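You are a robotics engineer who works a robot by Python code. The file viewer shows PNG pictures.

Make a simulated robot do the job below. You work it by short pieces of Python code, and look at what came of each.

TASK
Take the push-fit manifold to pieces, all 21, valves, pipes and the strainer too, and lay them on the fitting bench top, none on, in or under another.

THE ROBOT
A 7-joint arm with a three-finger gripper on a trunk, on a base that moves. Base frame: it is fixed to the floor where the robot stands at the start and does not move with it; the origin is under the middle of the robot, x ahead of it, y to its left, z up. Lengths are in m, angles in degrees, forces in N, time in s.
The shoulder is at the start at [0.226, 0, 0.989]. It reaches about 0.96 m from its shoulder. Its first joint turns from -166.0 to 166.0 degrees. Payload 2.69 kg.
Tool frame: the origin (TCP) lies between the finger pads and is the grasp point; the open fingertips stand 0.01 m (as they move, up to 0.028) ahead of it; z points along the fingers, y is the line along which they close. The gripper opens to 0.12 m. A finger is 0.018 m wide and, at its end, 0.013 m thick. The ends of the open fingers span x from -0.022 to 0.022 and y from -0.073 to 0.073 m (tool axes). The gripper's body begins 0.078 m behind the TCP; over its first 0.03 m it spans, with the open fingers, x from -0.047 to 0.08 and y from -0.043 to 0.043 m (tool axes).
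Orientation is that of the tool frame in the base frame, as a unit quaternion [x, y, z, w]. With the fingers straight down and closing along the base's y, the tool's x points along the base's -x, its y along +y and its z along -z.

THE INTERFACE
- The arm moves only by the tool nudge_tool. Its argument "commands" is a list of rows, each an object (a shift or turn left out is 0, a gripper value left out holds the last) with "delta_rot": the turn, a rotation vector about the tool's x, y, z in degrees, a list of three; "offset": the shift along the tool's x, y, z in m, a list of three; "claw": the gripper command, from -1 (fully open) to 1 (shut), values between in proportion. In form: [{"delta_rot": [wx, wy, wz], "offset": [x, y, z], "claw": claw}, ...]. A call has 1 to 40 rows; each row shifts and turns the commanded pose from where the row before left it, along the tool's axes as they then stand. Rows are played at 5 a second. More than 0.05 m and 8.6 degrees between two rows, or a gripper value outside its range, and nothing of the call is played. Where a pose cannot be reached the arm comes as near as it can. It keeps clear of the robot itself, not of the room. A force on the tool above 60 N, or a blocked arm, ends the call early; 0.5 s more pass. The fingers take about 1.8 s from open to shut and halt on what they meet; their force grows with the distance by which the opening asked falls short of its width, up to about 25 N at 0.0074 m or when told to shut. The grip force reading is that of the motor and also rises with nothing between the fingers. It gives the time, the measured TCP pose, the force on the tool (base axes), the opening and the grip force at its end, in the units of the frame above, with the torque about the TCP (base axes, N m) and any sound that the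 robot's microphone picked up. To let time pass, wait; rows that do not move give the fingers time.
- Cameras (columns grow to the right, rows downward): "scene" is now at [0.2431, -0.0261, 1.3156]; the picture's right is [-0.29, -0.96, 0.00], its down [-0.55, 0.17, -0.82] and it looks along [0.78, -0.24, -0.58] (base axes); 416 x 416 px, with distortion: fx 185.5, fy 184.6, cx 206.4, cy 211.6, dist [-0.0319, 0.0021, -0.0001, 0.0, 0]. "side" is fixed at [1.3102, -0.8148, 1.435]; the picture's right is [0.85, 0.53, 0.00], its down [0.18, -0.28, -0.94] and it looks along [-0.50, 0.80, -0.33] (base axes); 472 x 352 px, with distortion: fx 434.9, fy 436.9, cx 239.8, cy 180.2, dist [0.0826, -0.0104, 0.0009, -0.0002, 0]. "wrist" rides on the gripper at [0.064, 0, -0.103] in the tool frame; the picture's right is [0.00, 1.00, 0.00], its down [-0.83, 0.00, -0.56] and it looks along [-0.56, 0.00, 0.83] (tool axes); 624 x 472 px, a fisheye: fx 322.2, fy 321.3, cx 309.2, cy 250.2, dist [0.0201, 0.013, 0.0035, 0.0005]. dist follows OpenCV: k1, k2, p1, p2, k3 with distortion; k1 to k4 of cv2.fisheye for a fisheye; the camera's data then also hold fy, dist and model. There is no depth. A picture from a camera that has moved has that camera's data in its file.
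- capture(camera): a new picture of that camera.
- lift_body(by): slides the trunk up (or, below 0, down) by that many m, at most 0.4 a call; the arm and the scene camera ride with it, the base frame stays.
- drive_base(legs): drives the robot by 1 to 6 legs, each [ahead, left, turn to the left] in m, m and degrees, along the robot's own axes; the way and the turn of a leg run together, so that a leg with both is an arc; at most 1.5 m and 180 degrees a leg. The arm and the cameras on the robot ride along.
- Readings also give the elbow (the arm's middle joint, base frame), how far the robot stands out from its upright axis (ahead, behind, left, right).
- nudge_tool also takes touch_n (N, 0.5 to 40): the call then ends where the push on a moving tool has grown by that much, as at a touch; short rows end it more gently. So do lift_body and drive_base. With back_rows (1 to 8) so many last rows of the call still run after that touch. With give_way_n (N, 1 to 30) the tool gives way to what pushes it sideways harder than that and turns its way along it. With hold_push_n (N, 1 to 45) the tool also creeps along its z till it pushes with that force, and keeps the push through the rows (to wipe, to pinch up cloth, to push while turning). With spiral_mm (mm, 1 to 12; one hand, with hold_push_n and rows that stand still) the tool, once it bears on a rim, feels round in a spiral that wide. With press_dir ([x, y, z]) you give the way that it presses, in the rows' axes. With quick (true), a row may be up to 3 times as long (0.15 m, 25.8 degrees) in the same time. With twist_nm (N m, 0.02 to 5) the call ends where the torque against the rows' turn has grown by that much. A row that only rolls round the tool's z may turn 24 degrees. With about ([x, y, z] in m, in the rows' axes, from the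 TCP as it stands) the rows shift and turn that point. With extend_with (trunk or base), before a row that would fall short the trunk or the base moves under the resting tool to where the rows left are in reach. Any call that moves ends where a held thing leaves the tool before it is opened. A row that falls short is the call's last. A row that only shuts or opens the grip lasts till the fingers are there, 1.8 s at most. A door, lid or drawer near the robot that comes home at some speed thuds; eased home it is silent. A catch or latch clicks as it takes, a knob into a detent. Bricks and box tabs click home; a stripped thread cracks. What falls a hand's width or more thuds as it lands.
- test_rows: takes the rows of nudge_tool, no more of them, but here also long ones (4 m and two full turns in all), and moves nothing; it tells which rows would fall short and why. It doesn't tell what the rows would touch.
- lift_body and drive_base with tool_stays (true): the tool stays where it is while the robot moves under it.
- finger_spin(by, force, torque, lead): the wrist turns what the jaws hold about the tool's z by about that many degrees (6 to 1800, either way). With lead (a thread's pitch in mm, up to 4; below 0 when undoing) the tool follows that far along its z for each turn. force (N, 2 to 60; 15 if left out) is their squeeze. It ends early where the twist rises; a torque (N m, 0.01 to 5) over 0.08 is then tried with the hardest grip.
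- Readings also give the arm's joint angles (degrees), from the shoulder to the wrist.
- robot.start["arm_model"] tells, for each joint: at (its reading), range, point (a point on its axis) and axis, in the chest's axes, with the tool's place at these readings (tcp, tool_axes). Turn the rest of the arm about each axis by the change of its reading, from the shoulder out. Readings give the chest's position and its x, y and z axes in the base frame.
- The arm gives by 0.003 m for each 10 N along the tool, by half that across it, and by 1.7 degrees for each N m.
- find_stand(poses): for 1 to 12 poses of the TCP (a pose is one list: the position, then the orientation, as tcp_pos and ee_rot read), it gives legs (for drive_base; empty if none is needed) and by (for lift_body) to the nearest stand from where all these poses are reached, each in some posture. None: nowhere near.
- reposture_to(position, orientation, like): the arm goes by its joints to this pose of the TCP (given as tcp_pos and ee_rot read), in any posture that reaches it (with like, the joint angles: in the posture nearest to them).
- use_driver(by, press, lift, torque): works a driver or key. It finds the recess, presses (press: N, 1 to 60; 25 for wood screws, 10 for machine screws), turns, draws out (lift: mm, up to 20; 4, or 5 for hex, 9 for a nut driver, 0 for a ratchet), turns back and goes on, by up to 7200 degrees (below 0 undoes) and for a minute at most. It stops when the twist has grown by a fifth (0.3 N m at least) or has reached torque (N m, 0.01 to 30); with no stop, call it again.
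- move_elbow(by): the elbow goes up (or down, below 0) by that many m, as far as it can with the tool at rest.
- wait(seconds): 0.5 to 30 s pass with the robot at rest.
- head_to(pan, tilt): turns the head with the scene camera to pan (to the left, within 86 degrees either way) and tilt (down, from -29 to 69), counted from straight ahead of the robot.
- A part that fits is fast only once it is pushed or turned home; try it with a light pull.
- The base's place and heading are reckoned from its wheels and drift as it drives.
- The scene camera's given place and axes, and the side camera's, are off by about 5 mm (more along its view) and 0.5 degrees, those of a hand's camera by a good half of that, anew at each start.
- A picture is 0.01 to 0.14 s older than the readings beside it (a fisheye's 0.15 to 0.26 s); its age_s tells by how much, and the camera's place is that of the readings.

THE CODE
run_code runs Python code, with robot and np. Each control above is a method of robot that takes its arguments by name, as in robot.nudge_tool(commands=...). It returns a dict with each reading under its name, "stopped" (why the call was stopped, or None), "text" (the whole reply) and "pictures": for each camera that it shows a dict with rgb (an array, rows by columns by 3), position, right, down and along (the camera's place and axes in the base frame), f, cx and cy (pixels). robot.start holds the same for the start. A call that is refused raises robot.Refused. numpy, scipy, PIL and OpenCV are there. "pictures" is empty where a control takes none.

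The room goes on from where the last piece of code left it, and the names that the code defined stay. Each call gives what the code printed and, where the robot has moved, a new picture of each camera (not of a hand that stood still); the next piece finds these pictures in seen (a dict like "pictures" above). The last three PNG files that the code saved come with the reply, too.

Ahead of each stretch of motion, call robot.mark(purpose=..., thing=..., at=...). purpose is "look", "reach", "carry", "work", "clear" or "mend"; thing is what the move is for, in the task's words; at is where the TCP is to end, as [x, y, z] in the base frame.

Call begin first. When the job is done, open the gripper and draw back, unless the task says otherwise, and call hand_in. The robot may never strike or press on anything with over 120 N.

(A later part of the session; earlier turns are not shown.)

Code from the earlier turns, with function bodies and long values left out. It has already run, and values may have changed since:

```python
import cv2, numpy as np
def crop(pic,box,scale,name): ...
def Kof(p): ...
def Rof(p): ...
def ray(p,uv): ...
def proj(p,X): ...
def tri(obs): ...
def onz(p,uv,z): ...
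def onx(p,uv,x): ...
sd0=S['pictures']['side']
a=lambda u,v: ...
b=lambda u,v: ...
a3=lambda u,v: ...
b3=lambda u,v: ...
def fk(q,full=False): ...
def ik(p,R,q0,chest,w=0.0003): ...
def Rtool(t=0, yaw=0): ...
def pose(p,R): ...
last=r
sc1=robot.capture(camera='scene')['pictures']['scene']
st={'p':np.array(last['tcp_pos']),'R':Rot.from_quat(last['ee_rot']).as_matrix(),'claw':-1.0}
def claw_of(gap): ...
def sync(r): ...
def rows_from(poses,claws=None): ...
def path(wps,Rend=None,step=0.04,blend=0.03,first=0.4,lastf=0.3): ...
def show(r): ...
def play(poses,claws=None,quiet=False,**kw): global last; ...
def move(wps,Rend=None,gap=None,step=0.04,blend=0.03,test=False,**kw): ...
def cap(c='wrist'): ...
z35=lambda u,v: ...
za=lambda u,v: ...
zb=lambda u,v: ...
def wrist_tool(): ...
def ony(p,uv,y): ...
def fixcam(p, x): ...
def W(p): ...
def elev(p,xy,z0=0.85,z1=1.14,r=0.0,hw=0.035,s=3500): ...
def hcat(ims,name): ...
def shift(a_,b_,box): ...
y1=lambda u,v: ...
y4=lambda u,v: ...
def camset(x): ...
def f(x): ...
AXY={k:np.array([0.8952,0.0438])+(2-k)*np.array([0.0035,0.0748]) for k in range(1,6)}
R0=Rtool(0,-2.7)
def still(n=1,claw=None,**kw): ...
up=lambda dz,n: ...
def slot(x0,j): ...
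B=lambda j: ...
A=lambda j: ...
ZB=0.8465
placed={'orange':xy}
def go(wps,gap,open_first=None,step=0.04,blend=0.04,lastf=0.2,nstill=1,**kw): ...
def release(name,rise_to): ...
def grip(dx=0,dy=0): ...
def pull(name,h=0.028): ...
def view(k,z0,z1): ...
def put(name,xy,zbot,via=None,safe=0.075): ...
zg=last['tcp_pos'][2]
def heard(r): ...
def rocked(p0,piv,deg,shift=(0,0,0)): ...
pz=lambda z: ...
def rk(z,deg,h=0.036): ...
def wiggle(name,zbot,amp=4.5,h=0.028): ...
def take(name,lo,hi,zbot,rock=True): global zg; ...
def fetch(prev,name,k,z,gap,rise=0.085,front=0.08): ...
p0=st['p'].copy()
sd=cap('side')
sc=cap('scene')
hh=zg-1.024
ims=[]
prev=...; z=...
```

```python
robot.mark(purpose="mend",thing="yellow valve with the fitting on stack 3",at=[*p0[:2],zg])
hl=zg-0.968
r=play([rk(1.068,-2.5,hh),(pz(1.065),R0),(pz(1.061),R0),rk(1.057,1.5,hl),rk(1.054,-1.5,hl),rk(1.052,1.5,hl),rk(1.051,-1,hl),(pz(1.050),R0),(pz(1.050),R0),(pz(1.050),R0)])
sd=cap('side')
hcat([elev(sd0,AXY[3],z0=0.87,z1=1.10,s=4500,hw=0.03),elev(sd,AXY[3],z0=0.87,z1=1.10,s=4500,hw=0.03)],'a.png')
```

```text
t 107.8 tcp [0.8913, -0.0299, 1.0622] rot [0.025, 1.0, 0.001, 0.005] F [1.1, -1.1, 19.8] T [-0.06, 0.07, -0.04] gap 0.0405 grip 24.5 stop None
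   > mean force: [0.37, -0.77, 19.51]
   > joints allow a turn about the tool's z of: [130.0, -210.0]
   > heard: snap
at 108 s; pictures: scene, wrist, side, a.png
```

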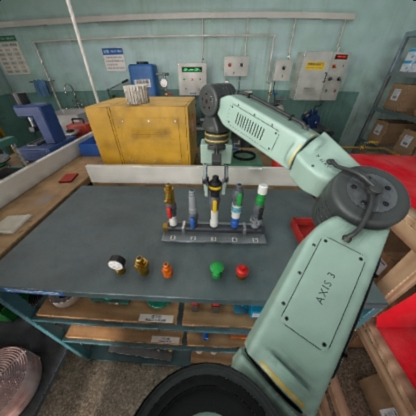

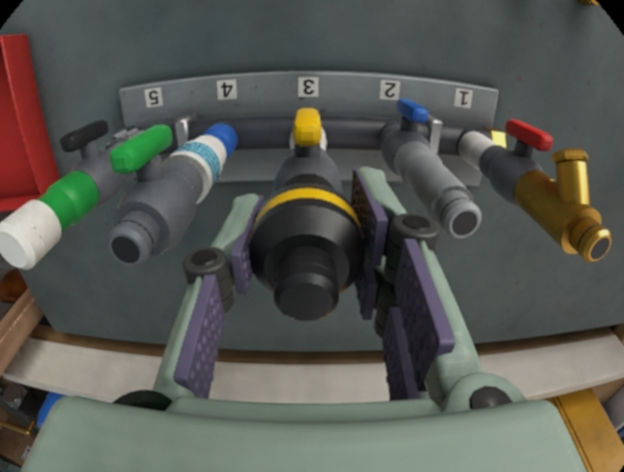

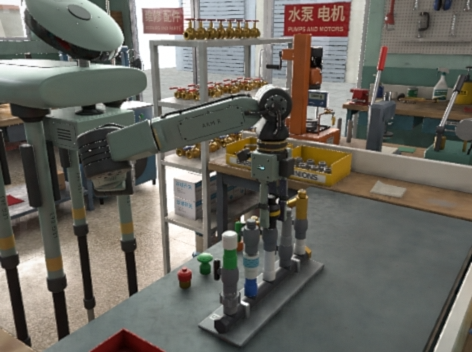

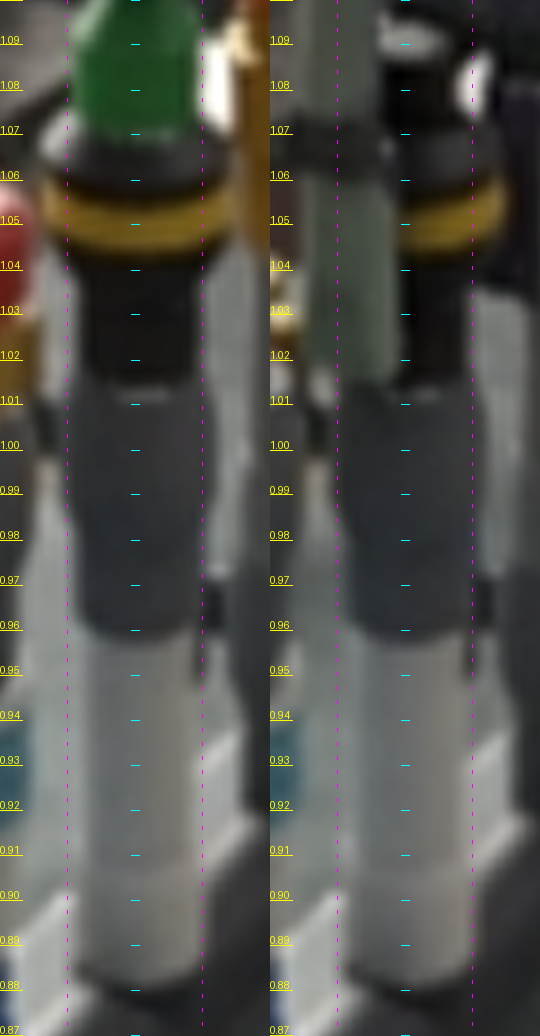

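```python
robot.mark(purpose="work",thing="black and yellow fitting on stack 3",at=[*p0[:2],zg+0.028])
r=play([(pz(1.055),R0),(pz(1.060),R0),(pz(1.064),R0)])
Fp=r['contact_force'][2]
for i in range(8):
    r=play(up(0.0015,2),quiet=True)
    print(round(st['p'][2],4),r['tcp_pos'],r['contact_force'],r['torque'],heard(r))
    F=r['contact_force'][2]
    if heard(r) or F>Fp-0.8 or F<-30: break
    Fp=F
sd=cap('side')
hcat([elev(sd0,AXY[3],z0=0.87,z1=1.10,s=4500,hw=0.03),elev(sd,AXY[3],z0=0.87,z1=1.10,s=4500,hw=0.03)],'a.png')
```

```text
t 108.7 tcp [0.8923, -0.0285, 1.0603] rot [0.026, 1.0, 0.0, 0.0] F [-0.5, 0.9, -9.4] T [0.04, 0.04, -0.01] gap 0.0405 grip 24.8 stop None
   > joints allow a turn about the tool's z of: [130.0, -210.0]
1.0655 [0.8927, -0.0299, 1.066] [-0.2, 0.5, -0.3] [0.03, 0.04, -0.01] ['heard: pop']
at 109 s; pictures: scene, wrist, side, a.png
```

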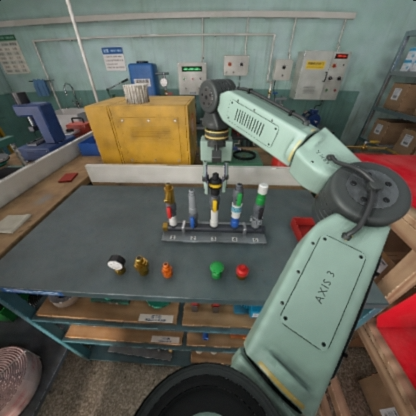

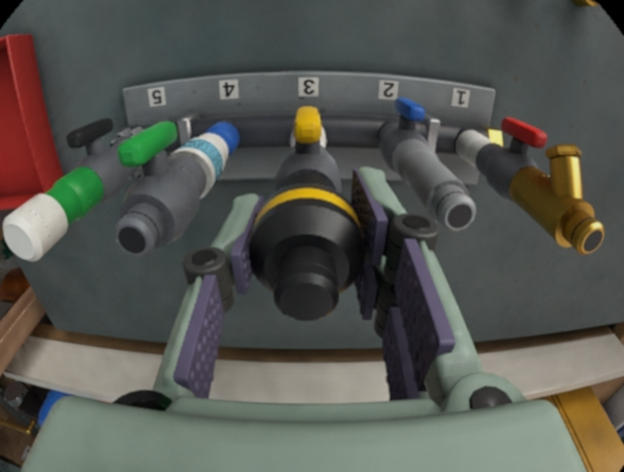

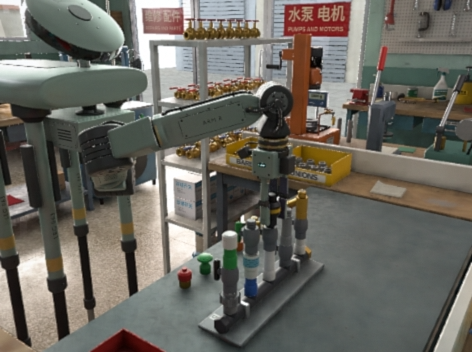

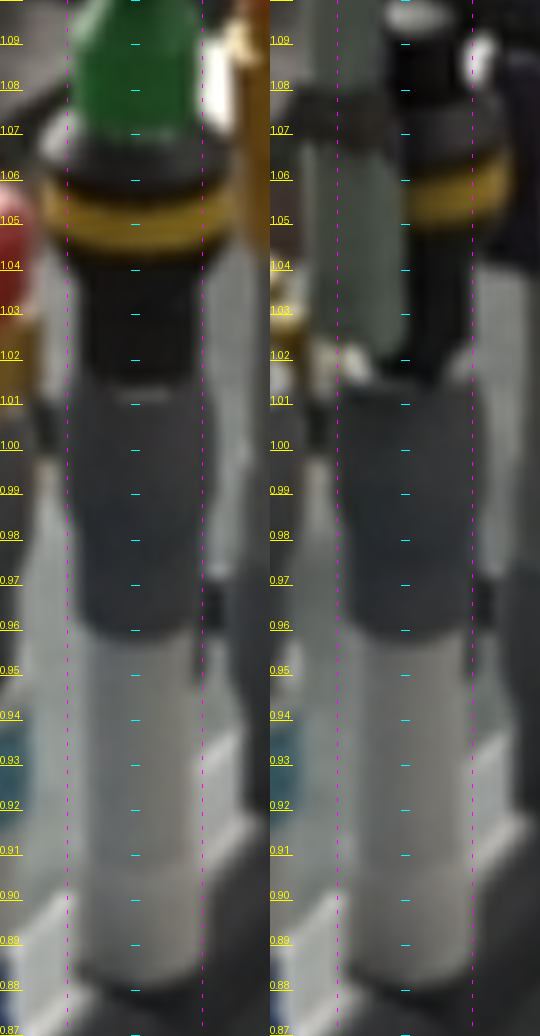

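```python
r=play([(pz(z_),R0) for z_ in (1.071,1.078,1.084,1.0882)])
w=cap('side');hcat([elev(w,AXY[3],z0=0.87,z1=1.12,s=3500)],'b.png')
put("black and yellow fitting",B(0),1.018)
fetch("black and yellow fitting","white end cap on stack 5",5,1.065,0.048)
r=grip();zg=last['tcp_pos'][2]
```

```text
t 110.3 tcp [0.8925, -0.0304, 1.0887] rot [0.025, 1.0, 0.0, 0.002] F [-0.3, -0.2, 0.5] T [-0.02, 0.0, 0.0] gap 0.0405 grip 24.6 stop None
   > joints allow a turn about the tool's z of: [130.0, -210.0]
t 114.2 tcp [0.7114, 0.0446, 0.8875] rot [0.025, 1.0, 0.0, 0.002] F [-0.8, -0.2, 0.4] T [0.0, 0.03, 0.01] gap 0.0405 grip 24.6 stop stopped in row 5: the force on the tool changed by as much as was asked; the commanded pose now lies on the row's line, as far along as the tool got
   > joints allow a turn about the tool's z of: [100.0, -250.0]
   > stopped in row 5: the force on the tool changed by as much as was asked; the commanded pose now lies on the row's line, as far along as the tool got
black and yellow fitting touch at 0.8875 expected 0.8887
t 118.0 tcp [0.8848, -0.1794, 1.0643] rot [0.026, 1.0, 0.001, 0.0] F [-0.4, 0.5, 0.7] T [0.01, -0.02, -0.01] gap 0.0479 grip 0.1 stop None
   > joints allow a turn about the tool's z of: [150.0, -190.0]
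t 118.9 tcp [0.8848, -0.1793, 1.0642] rot [0.026, 1.0, 0.0, 0.0] F [0.1, -0.8, 0.3] T [-0.06, 0.0, -0.08] gap 0.0285 grip 24.8 stop None
   > mean force: [-0.06, -0.74, -0.04]
   > joints allow a turn about the tool's z of: [150.0, -190.0]
at 119 s; pictures: scene, wrist, side, b.png
```

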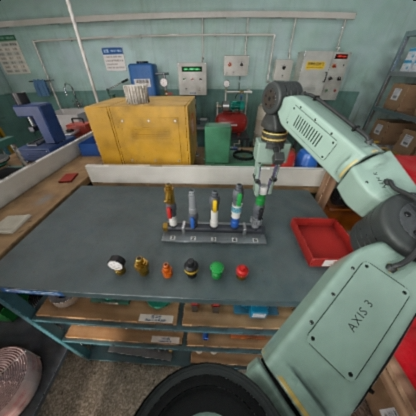

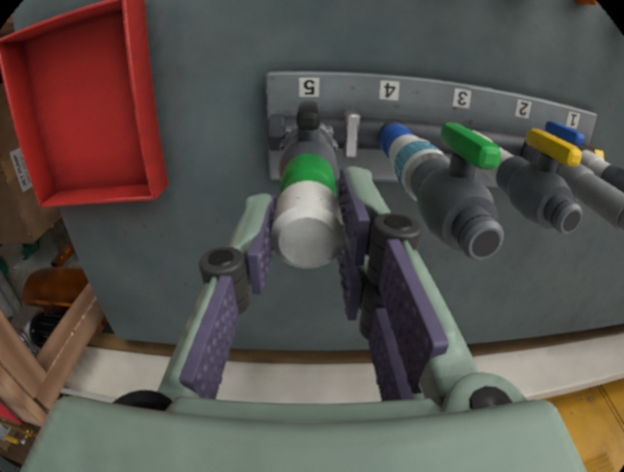

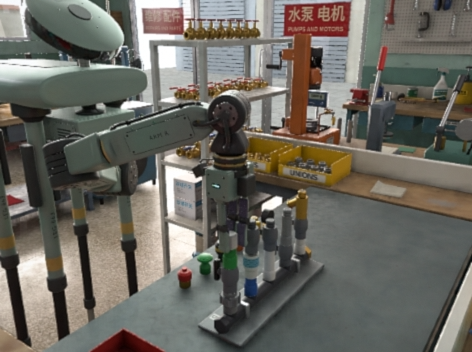

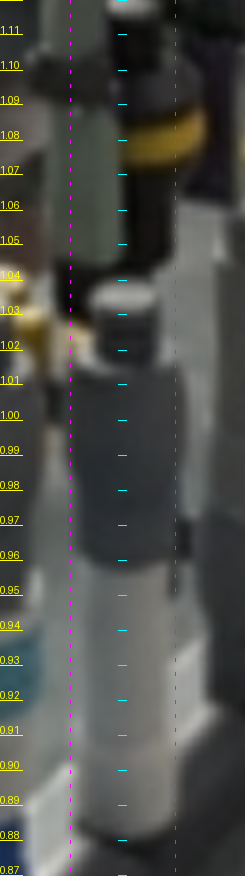

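```python
def wiggle(name,zbot,amp=4.5,h=0.028):
    """rock the gripped part about its own socket under a light pull, then lift it off"""
    p=st['p'].copy();p[2]=zg
    robot.mark(purpose="work",thing=name,at=[*p[:2],p[2]+h])
    hh=zg-(zbot+0.010)
    def one(dz,deg):
        q=p+np.array([0,0,dz]);return rocked(q,q-np.array([0,0,hh]),deg)
    r=play([one(*s) for s in [(0.002,amp/2),(0.003,amp),(0.0034,0),(0.0038,-amp)]])
    if 'pop' in r['text']:
        seq=[(0.007,-amp/3),(0.012,0),(0.0175,0),(0.0235,0),(h,0)]
    else:
        assert abs(r['torque'][0])<0.3 and r['contact_force'][2]>-10.5,'rigid'
        seq=[(0.0043,0),(0.0048,amp),(0.0053,0),(0.0059,-amp),(0.0065,0),(0.0072,amp),(0.008,0),(0.0089,-amp),(0.0098,0),(0.0108,amp*0.6),(0.0135,0),(0.018,0),(0.0235,0),(h,0)]
    return play([one(*s) for s in seq])
r=wiggle("white end cap on stack 5",1.033)
view(5,0.87,1.12)
```

```text
t 120.1 tcp [0.8849, -0.1809, 1.0662] rot [0.026, 0.999, 0.037, 0.002] F [-1.3, -1.3, -4.2] T [-0.16, 0.0, 0.02] gap 0.0285 grip 24.6 stop None
   > joints allow a turn about the tool's z of: [150.0, -190.0]
t 123.4 tcp [0.8849, -0.1784, 1.0927] rot [0.026, 1.0, -0.002, -0.001] F [0.4, -0.7, 0.1] T [-0.02, -0.03, -0.02] gap 0.0285 grip 24.8 stop None
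   > joints allow a turn about the tool's z of: [150.0, -190.0]
   > heard: pop
at 123 s; pictures: scene, wrist, side, a.png
```

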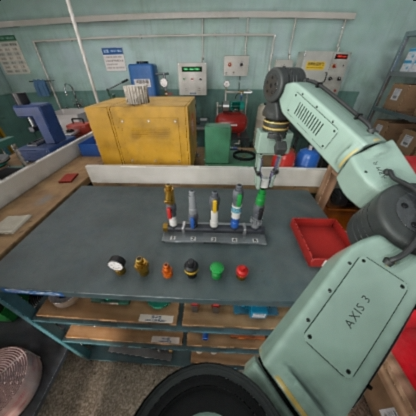

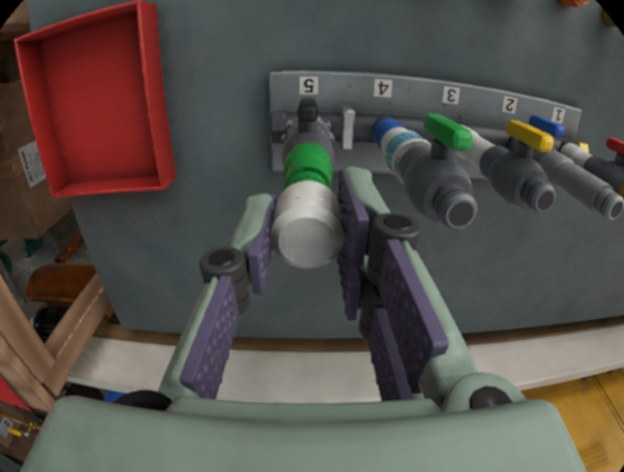

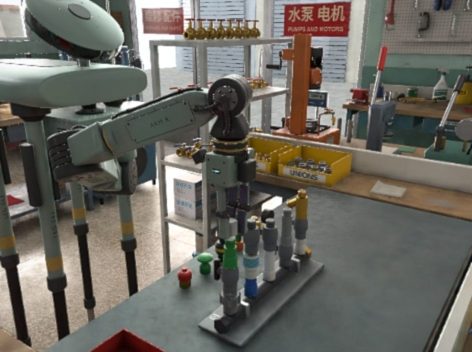

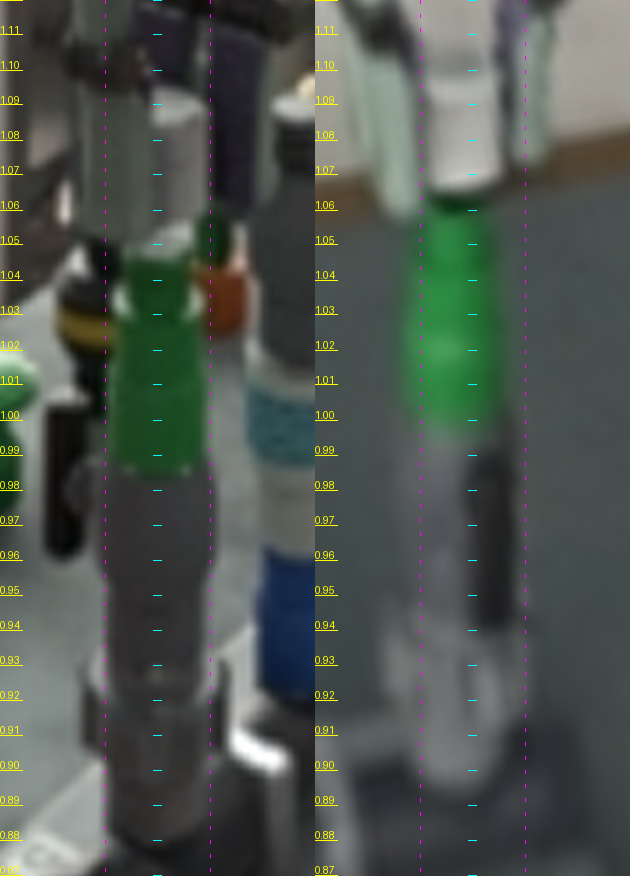

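```python
put("white end cap",B(-4),1.033)
fetch("white end cap","short green pipe on stack 5",5,1.023,0.048)
r=take("short green pipe on stack 5",0.023,0.032,0.989,rock=False)
view(5,0.87,1.10)
```

```text
t 127.3 tcp [0.6965, -0.2563, 0.879] rot [0.026, 1.0, -0.002, -0.001] F [-1.2, -0.1, 0.7] T [0.0, -0.02, 0.02] gap 0.0285 grip 25.3 stop stopped in row 4: the force on the tool changed by as much as was asked; the commanded pose now lies on the row's line, as far along as the tool got
   > joints allow a turn about the tool's z of: [150.0, -190.0]
   > stopped in row 4: the force on the tool changed by as much as was asked; the commanded pose now lies on the row's line, as far along as the tool got
white end cap touch at 0.879 expected 0.8777
t 130.7 tcp [0.8837, -0.1779, 1.0228] rot [0.026, 1.0, -0.002, -0.001] F [0.4, 0.5, -0.1] T [0.01, -0.03, 0.0] gap 0.0483 grip 0.1 stop None
   > joints allow a turn about the tool's z of: [150.0, -200.0]
t 131.8 tcp [0.8836, -0.1781, 1.0227] rot [0.026, 1.0, -0.002, -0.001] F [0.7, 0.3, -0.3] T [0.01, 0.01, -0.01] gap 0.0283 grip 24.5 stop None
   > mean force: [0.04, -0.08, 0.11]
   > joints allow a turn about the tool's z of: [150.0, -200.0]
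t 133.4 tcp [0.8851, -0.1791, 1.0511] rot [0.026, 1.0, -0.002, -0.001] F [-0.2, 0.0, -0.7] T [0.0, -0.03, 0.0] gap 0.0283 grip 24.7 stop None
   > joints allow a turn about the tool's z of: [150.0, -190.0]
   > heard: pop
at 133 s; pictures: scene, wrist, side, a.png
```

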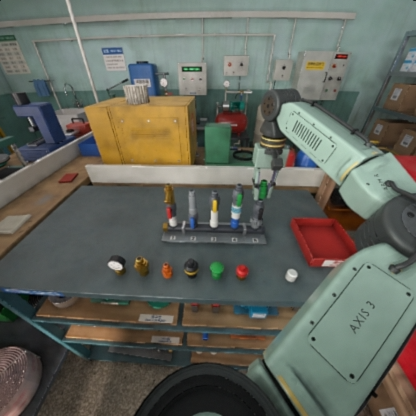

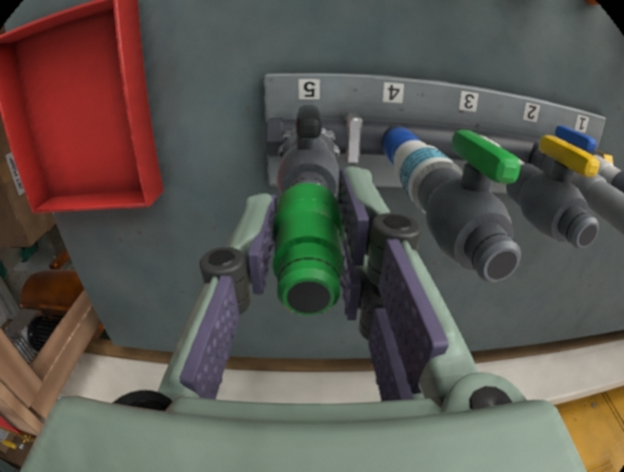

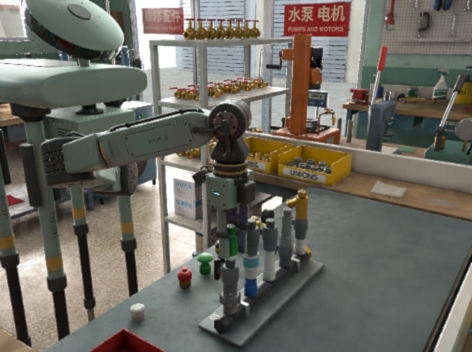

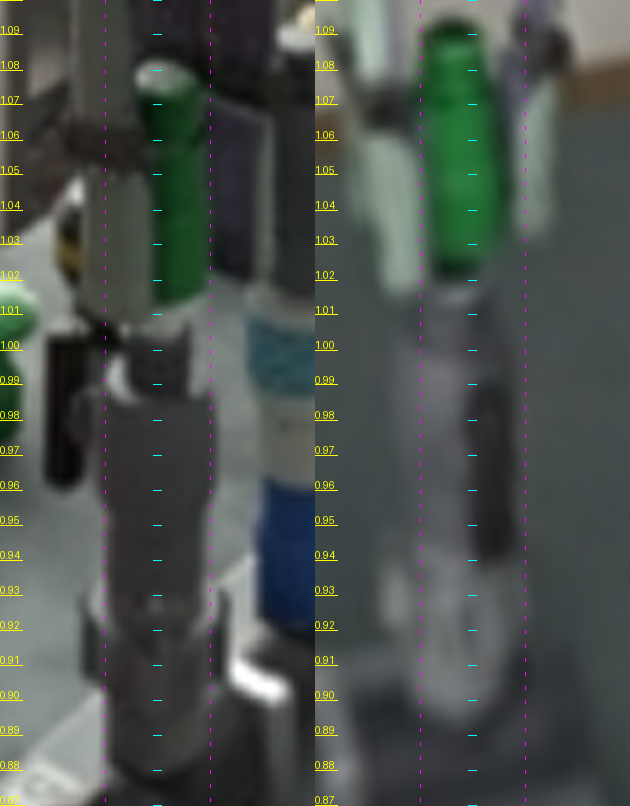

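```python
FR=np.array([-0.9989,0.047])  # toward the bench front
SHAPE={ # (offset toward the front, radius, z from, z to) above the part's rim
'valve':[(0,0.0175,0,0.057),(0,0.0105,0.057,0.075),(0.022,0.008,0.028,0.046),(0.033,0.008,0.012,0.062)],
'short':[(0,0.0145,0,0.044),(0,0.0105,0.044,0.062)],'long':[(0,0.0145,0,0.077),(0,0.0105,0.077,0.095)],
'strainer':[(0,0.0145,0,0.057),(0,0.0105,0.057,0.075),(0.02,0.01,0.005,0.045),(0.03,0.012,0.005,0.035)],
'filter':[(0,0.0175,0,0.057),(0,0.0105,0.057,0.075)],'camlock':[(0,0.02,0,0.048),(0,0.0105,0.048,0.066)],
'fat':[(0,0.023,0,0.075)],'small':[(0,0.02,0,0.055)]}
KIND={'orange':'small','green sprinkler':'small','pressure gauge':'fat','brass check valve':'fat','red air vent':'small','black and yellow fitting':'fat','white end cap':'small','short green pipe':'short'}
STK={1:[('short',0.885),('valve',0.929),('strainer',0.986)],2:[('valve',0.885),('long',0.942)],3:[('long',0.885),('valve',0.962)],4:[('short',0.885),('filter',0.929),('valve',0.985)],5:[('camlock',0.885),('valve',0.932)]}
def obstacles(skip=()):
    O=[]
    for n,xy in placed.items():
        if n in skip: continue
        for o,r_,z0,z1 in SHAPE[KIND[n]]: O.append((n,np.array(xy)+FR*o,r_,ZB+z0,ZB+z1))
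    for k,L in STK.items():
        if k in skip: continue
        O.append((k,AXY[k],0.0105,0.85,0.903))
        for kind,zb_ in L:
            for o,r_,z0,z1 in SHAPE[kind]: O.append((k,AXY[k]+FR*o,r_,zb_+z0,zb_+z1))
    for s in np.arange(-0.5,4.51,0.1): O.append(('header',AXY[1]+(AXY[5]-AXY[1])*s/4,0.016,0.85,0.884))
    for s in (0.5,3.5):
        for o in(-0.015,0,0.015): O.append(('clip',AXY[1]+(AXY[5]-AXY[1])*s/4+FR*o,0.005,0.85,0.89))
    for x_ in np.arange(0.72,0.93,0.01): O.append(('tray',np.array([x_,-0.338]),0.008,0.85,0.895))
    return O
def box(x0,x1,y0,y1,z0,z1,d=0.006):
    g=[np.linspace(a_,b_,max(2,int((b_-a_)/d)+1)) for a_,b_ in((x0,x1),(y0,y1),(z0,z1))]
    return np.stack(np.meshgrid(*g),-1).reshape(-1,3)
def handpts(g):
    h=g/2
    return np.vstack([box(-.022,.022,h,h+.013,-.02,.028),box(-.009,.009,-h-.013,-h,-.02,.028),box(-.024,.024,h,max(h+.022,.04),-.078,-.015),box(-.012,.012,-max(h+.022,.04),-h,-.078,-.015),box(-.047,.08,-.046,.046,-.10,-.078,0.01)])
def clearance(poses,g,held=None,skip=()):
    H=handpts(g);O=obstacles(skip);out={}
    ps=np.array([st['p']]+[p for p,_ in poses]);L=np.r_[0,np.cumsum(np.linalg.norm(np.diff(ps,axis=0),axis=1))]
    pts=H@R0.T
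    if held:
        kind,off=held;E=[]
        for o,r_,z0,z1 in SHAPE[kind]:
            for t in np.arange(0,6.28,0.5):
                for z_ in np.linspace(z0,z1,5): E.append([*(FR*o+r_*np.array([np.cos(t),np.sin(t)])),z_-off])
        pts=np.vstack([pts,E])
    for s in np.r_[np.arange(0,L[-1],0.005),L[-1]]:
        X=pts+np.array([np.interp(s,L,ps[:,k]) for k in range(3)])
        for n,c,r_,z0,z1 in O:
            dr=np.maximum(np.hypot(X[:,0]-c[0],X[:,1]-c[1])-r_,0);dz=np.maximum(np.maximum(X[:,2]-z1,z0-X[:,2]),0)
            out[n]=min(out.get(n,9),float(np.hypot(dr,dz).min()))
    return sorted([(round(v,4),str(n)) for n,v in out.items()])[:4]
def go(wps,gap,held=None,step=0.04,blend=0.04,lastf=0.2,nstill=0,dry=False,minc=0.004,**kw):
    poses,fr=path(wps,R0,step,blend,first=0.35,lastf=lastf)
    poses+=[poses[-1]]*nstill
    c=clearance(poses,gap if gap is not None else last['finger_gap'],held);print('clear',c)
    claws=[claw_of(gap) if gap is not None else None]*len(poses)
    t=robot.test_rows(commands=rows_from(poses,claws))['text']
    if dry: print(t);return
    assert c[0][0]>=minc,'clearance'
    assert 'every row is in reach' in t,t
    return play(poses,claws,**kw)
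def put(name,kind,xy,zbot,via=None,safe=0.075,dry=False):
    off=zg-zbot;zc=ZB-0.0005+off;g0=last['finger_gap']
    robot.mark(purpose="carry",thing=name,at=[*xy,zc])
    p=st['p']
    wps=via if via is not None else [(p[0]-0.075,p[1]+0.1*(xy[1]-p[1]),p[2]),(*xy,zc+safe)]
    r=go(list(wps)+[(*xy,zc+0.007)],None,held=(kind,off),blend=0.045,lastf=0.25,quiet=True,dry=dry)
    if dry: return
    assert not r['stopped'] and abs(r['finger_gap']-g0)<0.004,'carry'
    rows=rows_from(up(-0.015,5));r=robot.nudge_tool(commands=rows,touch_n=2.5)
    globals()['last']=r
    st['p']=np.array([*xy,r['tcp_pos'][2]]);st['R']=R0
    print(name,'touch at',r['tcp_pos'],'expected',round(zc,4),r['contact_force'],heard(r))
    assert r['stopped'] and 'force on the tool changed' in r['stopped'],'no touch'
    assert abs(r['tcp_pos'][2]-zc)<0.006
    placed[name]=np.array(xy);KIND[name]=kind
    return r
def fetch(prev,name,k,z,gap,rise=0.105,front=0.08,via=None,dry=False):
    xy=st['p'][:2].copy();z0=st['p'][2]
    tgt=(*AXY[k],z)
    wps=[(*xy,z0+rise)]+(via if via is not None else [(AXY[k][0]-front,AXY[k][1]+0.047*front,z+0.008)])+[tgt]
    if dry: return go(wps,gap,blend=0.045,dry=True)
    release(prev,z0+rise)
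    robot.mark(purpose="reach",thing=name,at=list(tgt))
    r=go(wps,gap,blend=0.045)
    assert not r['stopped'] and np.linalg.norm(np.array(r['tcp_pos'])-tgt)<0.004 and np.linalg.norm(r['contact_force'])<3,'reach'
    return r
put("short green pipe",'short',B(-3),0.989)
fetch("short green pipe","green-handled valve on stack 4",4,1.028,0.053)
r=take("green-handled valve on stack 4",0.029,0.039,0.985,rock=False);STK[4].pop()
view(4,0.87,1.10)
```

```text
clear [(0.0102, '5'), (0.0151, 'red air vent'), (0.0151, 'white end cap'), (0.0251, '4')]
short green pipe touch at [0.7008, -0.1798, 0.8795] expected 0.8797 [0.1, 0.0, 0.8] []
clear [(0.0066, 'red air vent'), (0.0066, 'white end cap'), (0.009, '4'), (0.012, 'short green pipe')]
t 140.5 tcp [0.8887, -0.1028, 1.0269] rot [0.026, 1.0, -0.002, -0.002] F [0.7, 0.3, -0.4] T [-0.01, -0.01, -0.01] gap 0.0532 grip 0.0 stop None
   > joints allow a turn about the tool's z of: [140.0, -210.0]
t 141.4 tcp [0.8886, -0.1032, 1.0269] rot [0.026, 1.0, -0.002, -0.001] F [0.9, 0.0, 0.5] T [0.01, -0.01, 0.0] gap 0.0343 grip 24.8 stop None
   > mean force: [0.23, -0.23, -0.01]
   > joints allow a turn about the tool's z of: [140.0, -210.0]
t 143.0 tcp [0.8875, -0.103, 1.0563] rot [0.026, 1.0, -0.002, -0.001] F [-0.8, 0.0, -0.9] T [-0.02, -0.03, 0.03] gap 0.0343 grip 25.2 stop None
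   > joints allow a turn about the tool's z of: [140.0, -200.0]
   > heard: pop
at 143 s; pictures: scene, wrist, side, a.png
```

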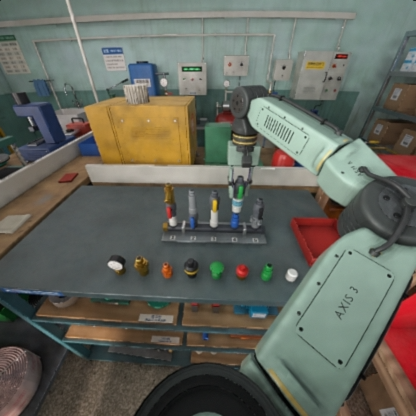

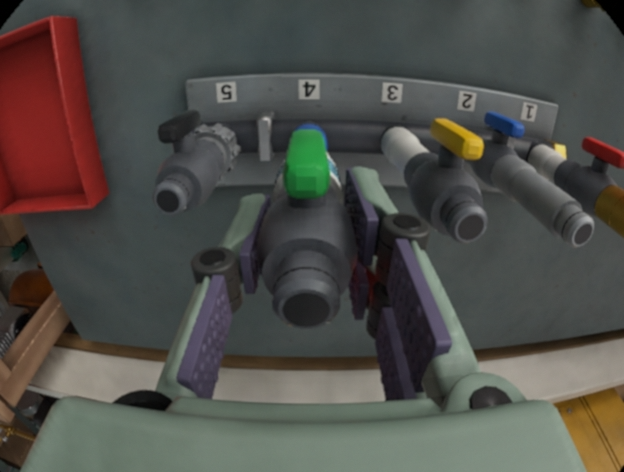

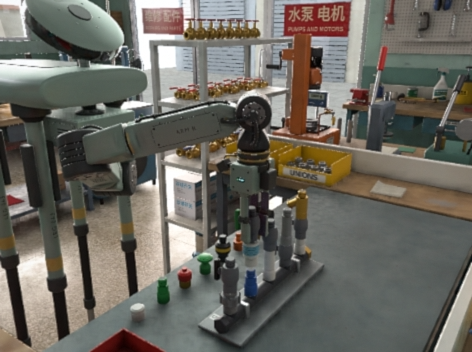

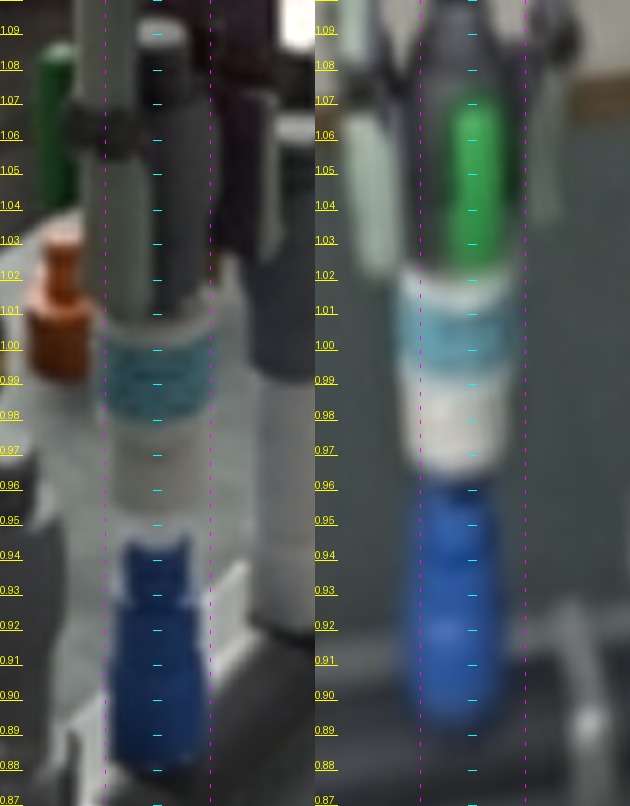

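```python
STK[4].append(('valve',0.985))
p0=st['p'].copy();print(p0,zg)
robot.mark(purpose="mend",thing="green valve with the filter on stack 4",at=[*p0[:2],zg])
r=play([(pz(zg+dz),R0) for dz in (0.023,0.018,0.013,0.008,0.004,0.001,-0.002,-0.004,-0.004)],touch_n=20)
```

```text
[ 0.889 -0.105  1.056] 1.0269
t 145.1 tcp [0.8882, -0.1045, 1.0274] rot [0.025, 1.0, -0.002, 0.002] F [3.3, -0.9, 10.9] T [-0.01, -0.05, -0.01] gap 0.0343 grip 25.1 stop None
   > joints allow a turn about the tool's z of: [140.0, -210.0]
   > heard: snap
at 145 s; pictures: scene, wrist, side
```

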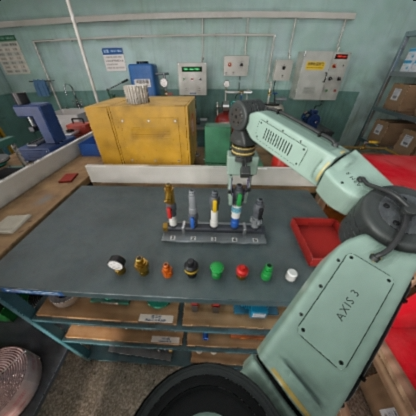

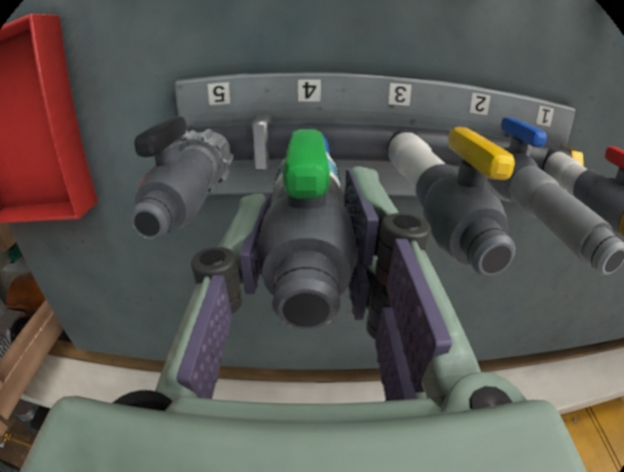

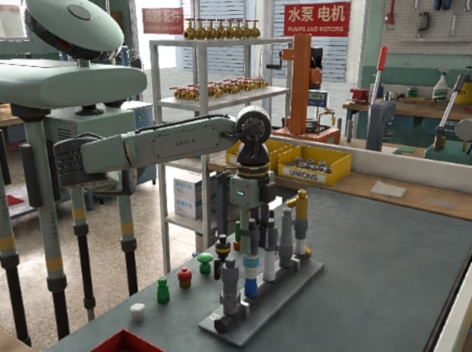

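```python
r=wiggle("green-handled valve on stack 4",0.985)
view(4,0.87,1.10)
```

```text
t 146.1 tcp [0.888, -0.1073, 1.0272] rot [0.025, 0.999, 0.037, 0.001] F [0.4, -0.3, -3.7] T [-0.09, 0.0, -0.01] gap 0.0343 grip 24.5 stop None
   > joints allow a turn about the tool's z of: [140.0, -210.0]
t 149.4 tcp [0.8892, -0.1034, 1.054] rot [0.024, 1.0, 0.001, 0.0] F [0.3, 0.3, -0.8] T [-0.04, -0.01, -0.03] gap 0.0343 grip 24.8 stop None
   > joints allow a turn about the tool's z of: [140.0, -200.0]
   > heard: pop
at 149 s; pictures: scene, wrist, side, a.png
```

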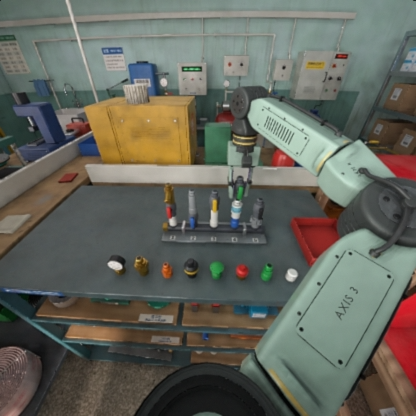

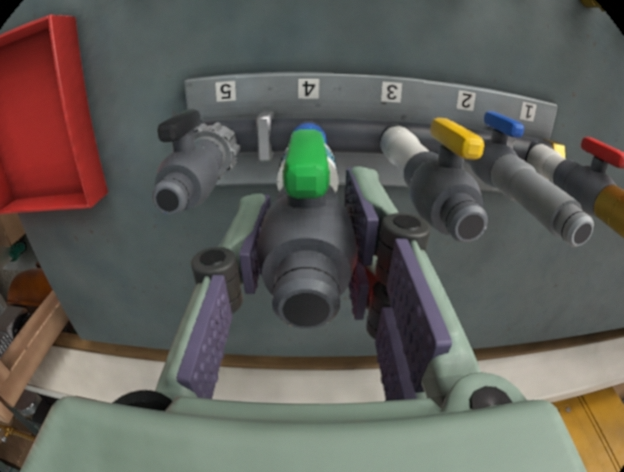

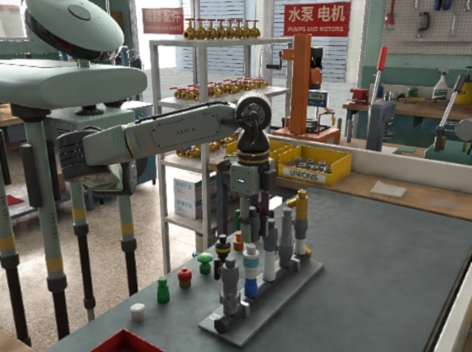

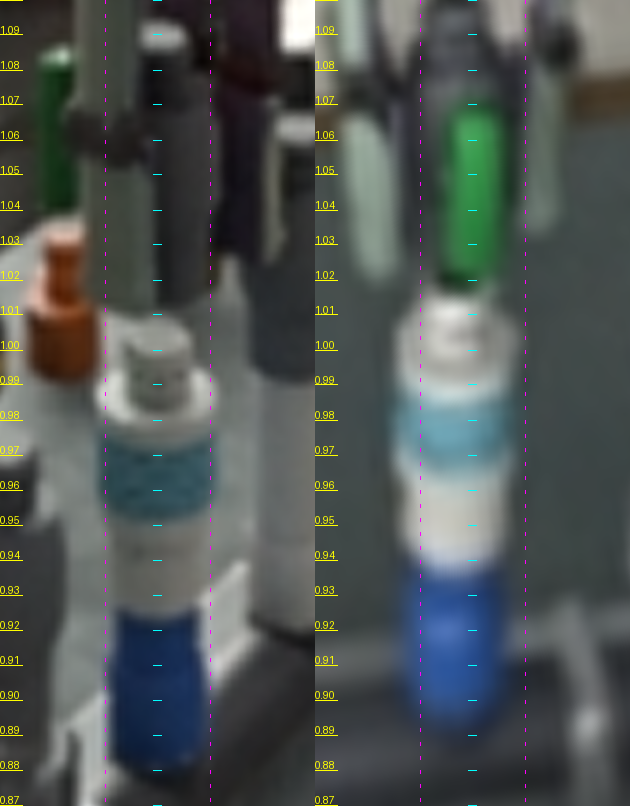

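```python
STK[4].pop()
put("green-handled valve",'valve',A(-3),0.985)
fetch("green-handled valve","yellow-handled valve on stack 3",3,1.005,0.052,rise=0.115)
r=take("yellow-handled valve on stack 3",0.029,0.039,0.962,rock=True)
view(3,0.87,1.10)
```

```text
clear [(0.0088, '4'), (0.0197, 'short green pipe'), (0.0209, '5'), (0.0285, '3')]
green-handled valve touch at [0.7754, -0.1812, 0.882] expected 0.8879 [0.0, 0.0, 0.4] []
clear [(0.0084, 'green-handled valve'), (0.0085, '3'), (0.0124, '2'), (0.0184, '4')]
t 156.7 tcp [0.892, -0.0287, 1.0044] rot [0.025, 1.0, -0.001, -0.001] F [-0.6, 0.6, 0.0] T [-0.01, 0.01, 0.0] gap 0.0515 grip 0.0 stop None
   > joints allow a turn about the tool's z of: [130.0, -220.0]
t 157.5 tcp [0.8928, -0.0293, 1.0062] rot [0.025, 1.0, -0.002, 0.0] F [-0.6, -1.4, 0.0] T [-0.01, 0.04, -0.05] gap 0.0342 grip 24.9 stop None
   > mean force: [-0.3, -0.95, 0.2]
   > joints allow a turn about the tool's z of: [130.0, -220.0]
t 158.8 tcp [0.8925, -0.0313, 1.0075] rot [0.024, 0.999, 0.037, -0.001] F [-1.5, -0.8, -8.9] T [-0.14, 0.04, 0.01] gap 0.0342 grip 25.0 stop None
   > joints allow a turn about the tool's z of: [130.0, -210.0]
t 162.0 tcp [0.8904, -0.0279, 1.0339] rot [0.024, 1.0, -0.001, 0.001] F [1.5, -0.1, -0.4] T [0.02, -0.01, 0.0] gap 0.0342 grip 24.6 stop None
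   > joints allow a turn about the tool's z of: [130.0, -210.0]
   > heard: pop
at 162 s; pictures: scene, wrist, side, a.png
```

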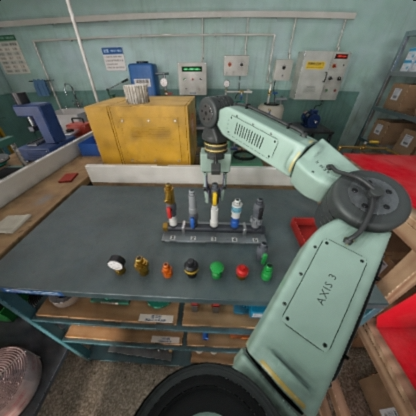

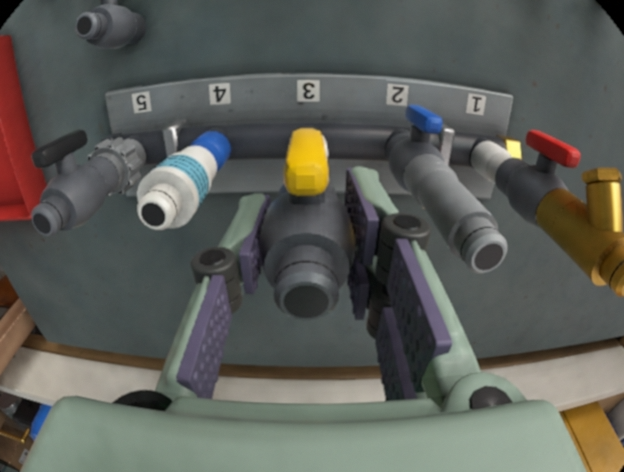

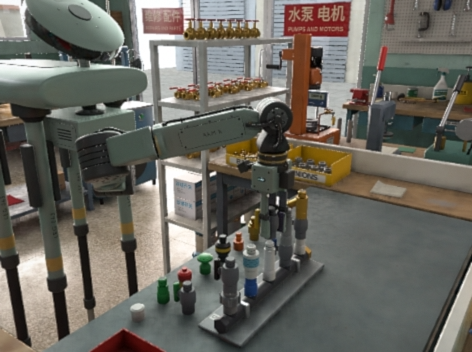

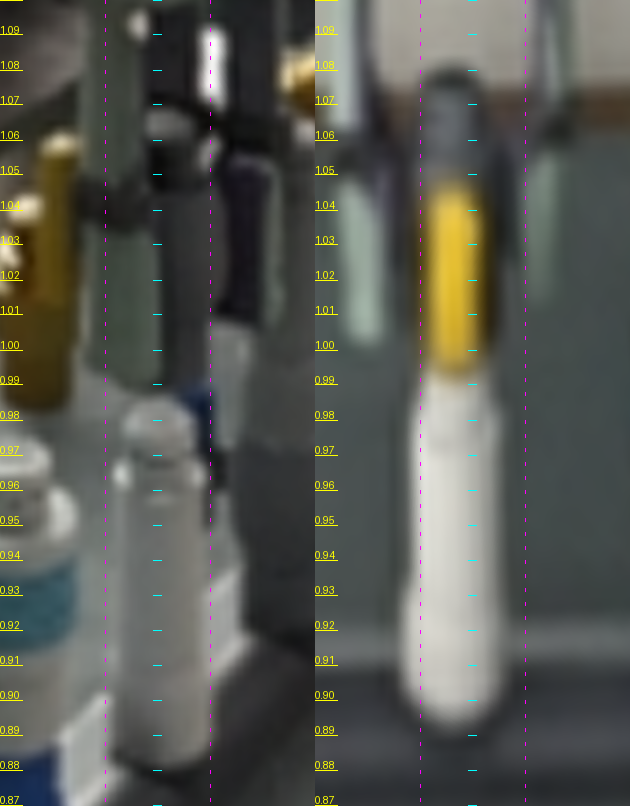

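```python
STK[3].pop()
sd=cap('side');w=cap();sc=cap('scene')
hcat([elev(sd,placed['green-handled valve'],z0=0.82,z1=0.95,s=5000,hw=0.05),elev(W(w),placed['green-handled valve'],z0=0.82,z1=0.95,s=5000,hw=0.05),elev(sd,placed['short green pipe'],z0=0.82,z1=0.95,s=5000,hw=0.03)],'a.png')
crop(w,(200,100,420,340),4,'b.png')
```

```text
at 162 s; pictures: a.png, b.png
```

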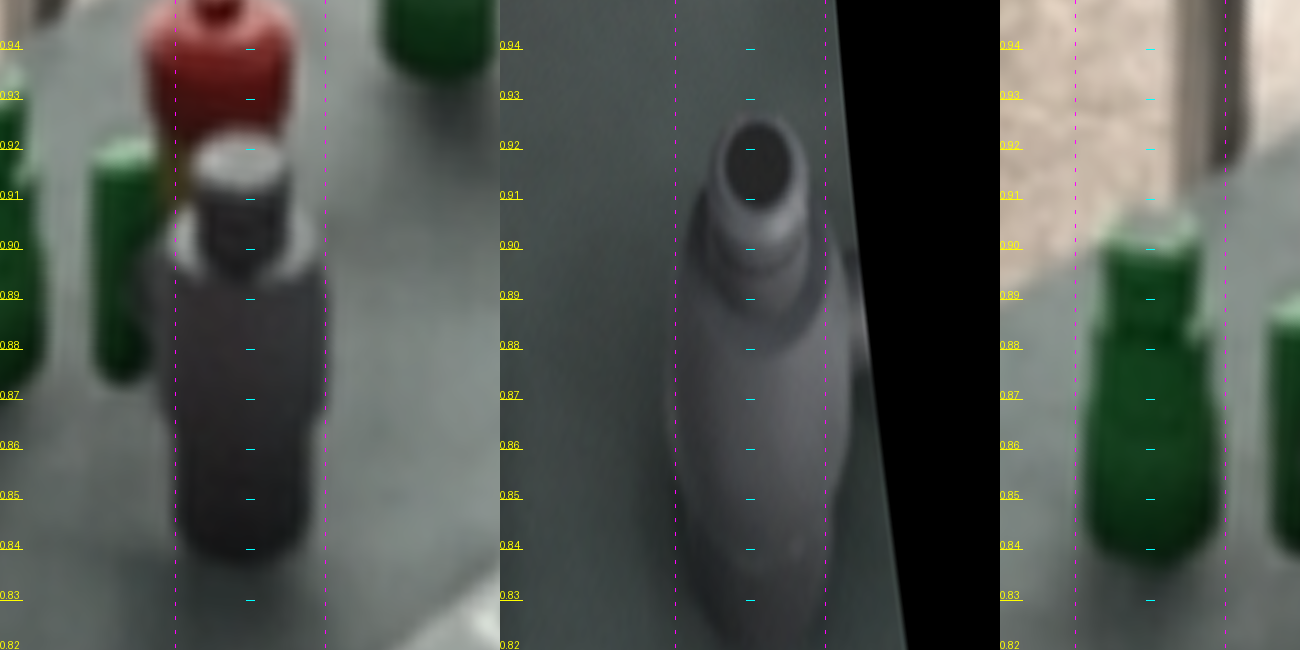

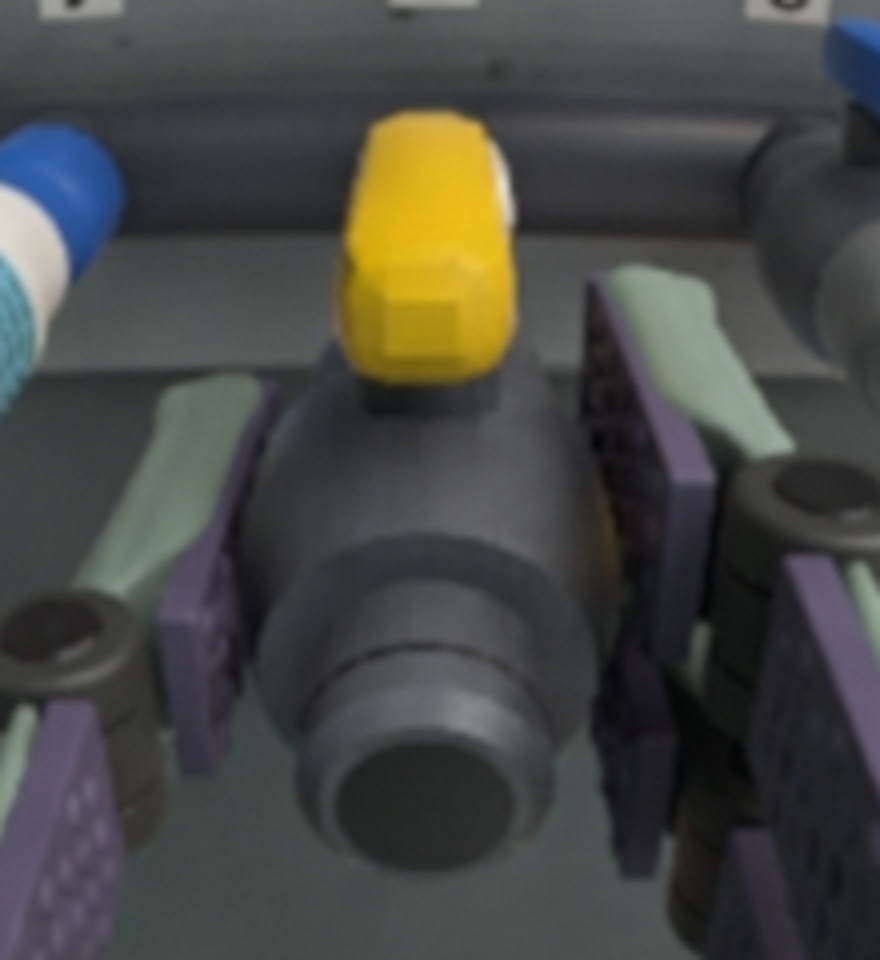

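```python
def put(name,kind,xy,zbot,via=None,safe=0.075,dry=False):
    off=zg-zbot;zc=ZB-0.001+off;g0=last['finger_gap']
    robot.mark(purpose="carry",thing=name,at=[*xy,zc])
    p=st['p']
    wps=via if via is not None else [(p[0]-0.075,p[1]+0.1*(xy[1]-p[1]),p[2]),(*xy,zc+safe)]
    r=go(list(wps)+[(*xy,zc+0.007)],None,held=(kind,off),blend=0.045,lastf=0.25,quiet=True,dry=dry)
    if dry: return
    assert not r['stopped'] and abs(r['finger_gap']-g0)<0.004,'carry'
    rows=rows_from(up(-0.018,6));r=robot.nudge_tool(commands=rows,touch_n=2.5)
    globals()['last']=r
    st['p']=np.array([*xy,r['tcp_pos'][2]]);st['R']=R0
    print(name,'touch at',r['tcp_pos'],'expected',round(zc,4),r['contact_force'],heard(r))
    assert r['stopped'] and 'force on the tool changed' in r['stopped'],'no touch'
    assert abs(r['tcp_pos'][2]-zc)<0.007
    placed[name]=np.array(xy);KIND[name]=kind
    return r
put("yellow-handled valve",'valve',A(0),0.9635)
fetch("yellow-handled valve","long grey pipe on stack 2",2,1.002,0.044,rise=0.115)
r=take("long grey pipe on stack 2",0.02,0.03,0.942,rock=False)
view(2,0.87,1.10)
```

```text
clear [(0.0112, 'black and yellow fitting'), (0.0113, '3'), (0.0258, '2'), (0.0339, '4')]
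yellow-handled valve touch at [0.7866, 0.0449, 0.8861] expected 0.8882 [0.4, -0.4, 0.5] []
clear [(0.0045, 'yellow-handled valve'), (0.0075, '2'), (0.0164, '1'), (0.0281, '3')]
t 168.2 tcp [0.8953, 0.0461, 1.0025] rot [0.023, 1.0, -0.001, 0.001] F [-0.4, -0.1, -0.6] T [-0.03, 0.03, 0.02] gap 0.0443 grip 0.1 stop None
   > joints allow a turn about the tool's z of: [120.0, -220.0]
t 169.2 tcp [0.8953, 0.0461, 1.0023] rot [0.024, 1.0, -0.001, 0.001] F [0.0, -0.3, 0.5] T [0.04, -0.01, -0.03] gap 0.0241 grip 24.7 stop None
   > mean force: [-0.06, 0.27, -0.2]
   > joints allow a turn about the tool's z of: [120.0, -220.0]
t 170.8 tcp [0.8953, 0.0453, 1.0315] rot [0.023, 1.0, -0.001, 0.001] F [-0.3, 0.4, -0.8] T [-0.03, 0.01, 0.01] gap 0.0241 grip 24.9 stop None
   > joints allow a turn about the tool's z of: [120.0, -220.0]
   > heard: pop
at 171 s; pictures: scene, wrist, side, a.png
```

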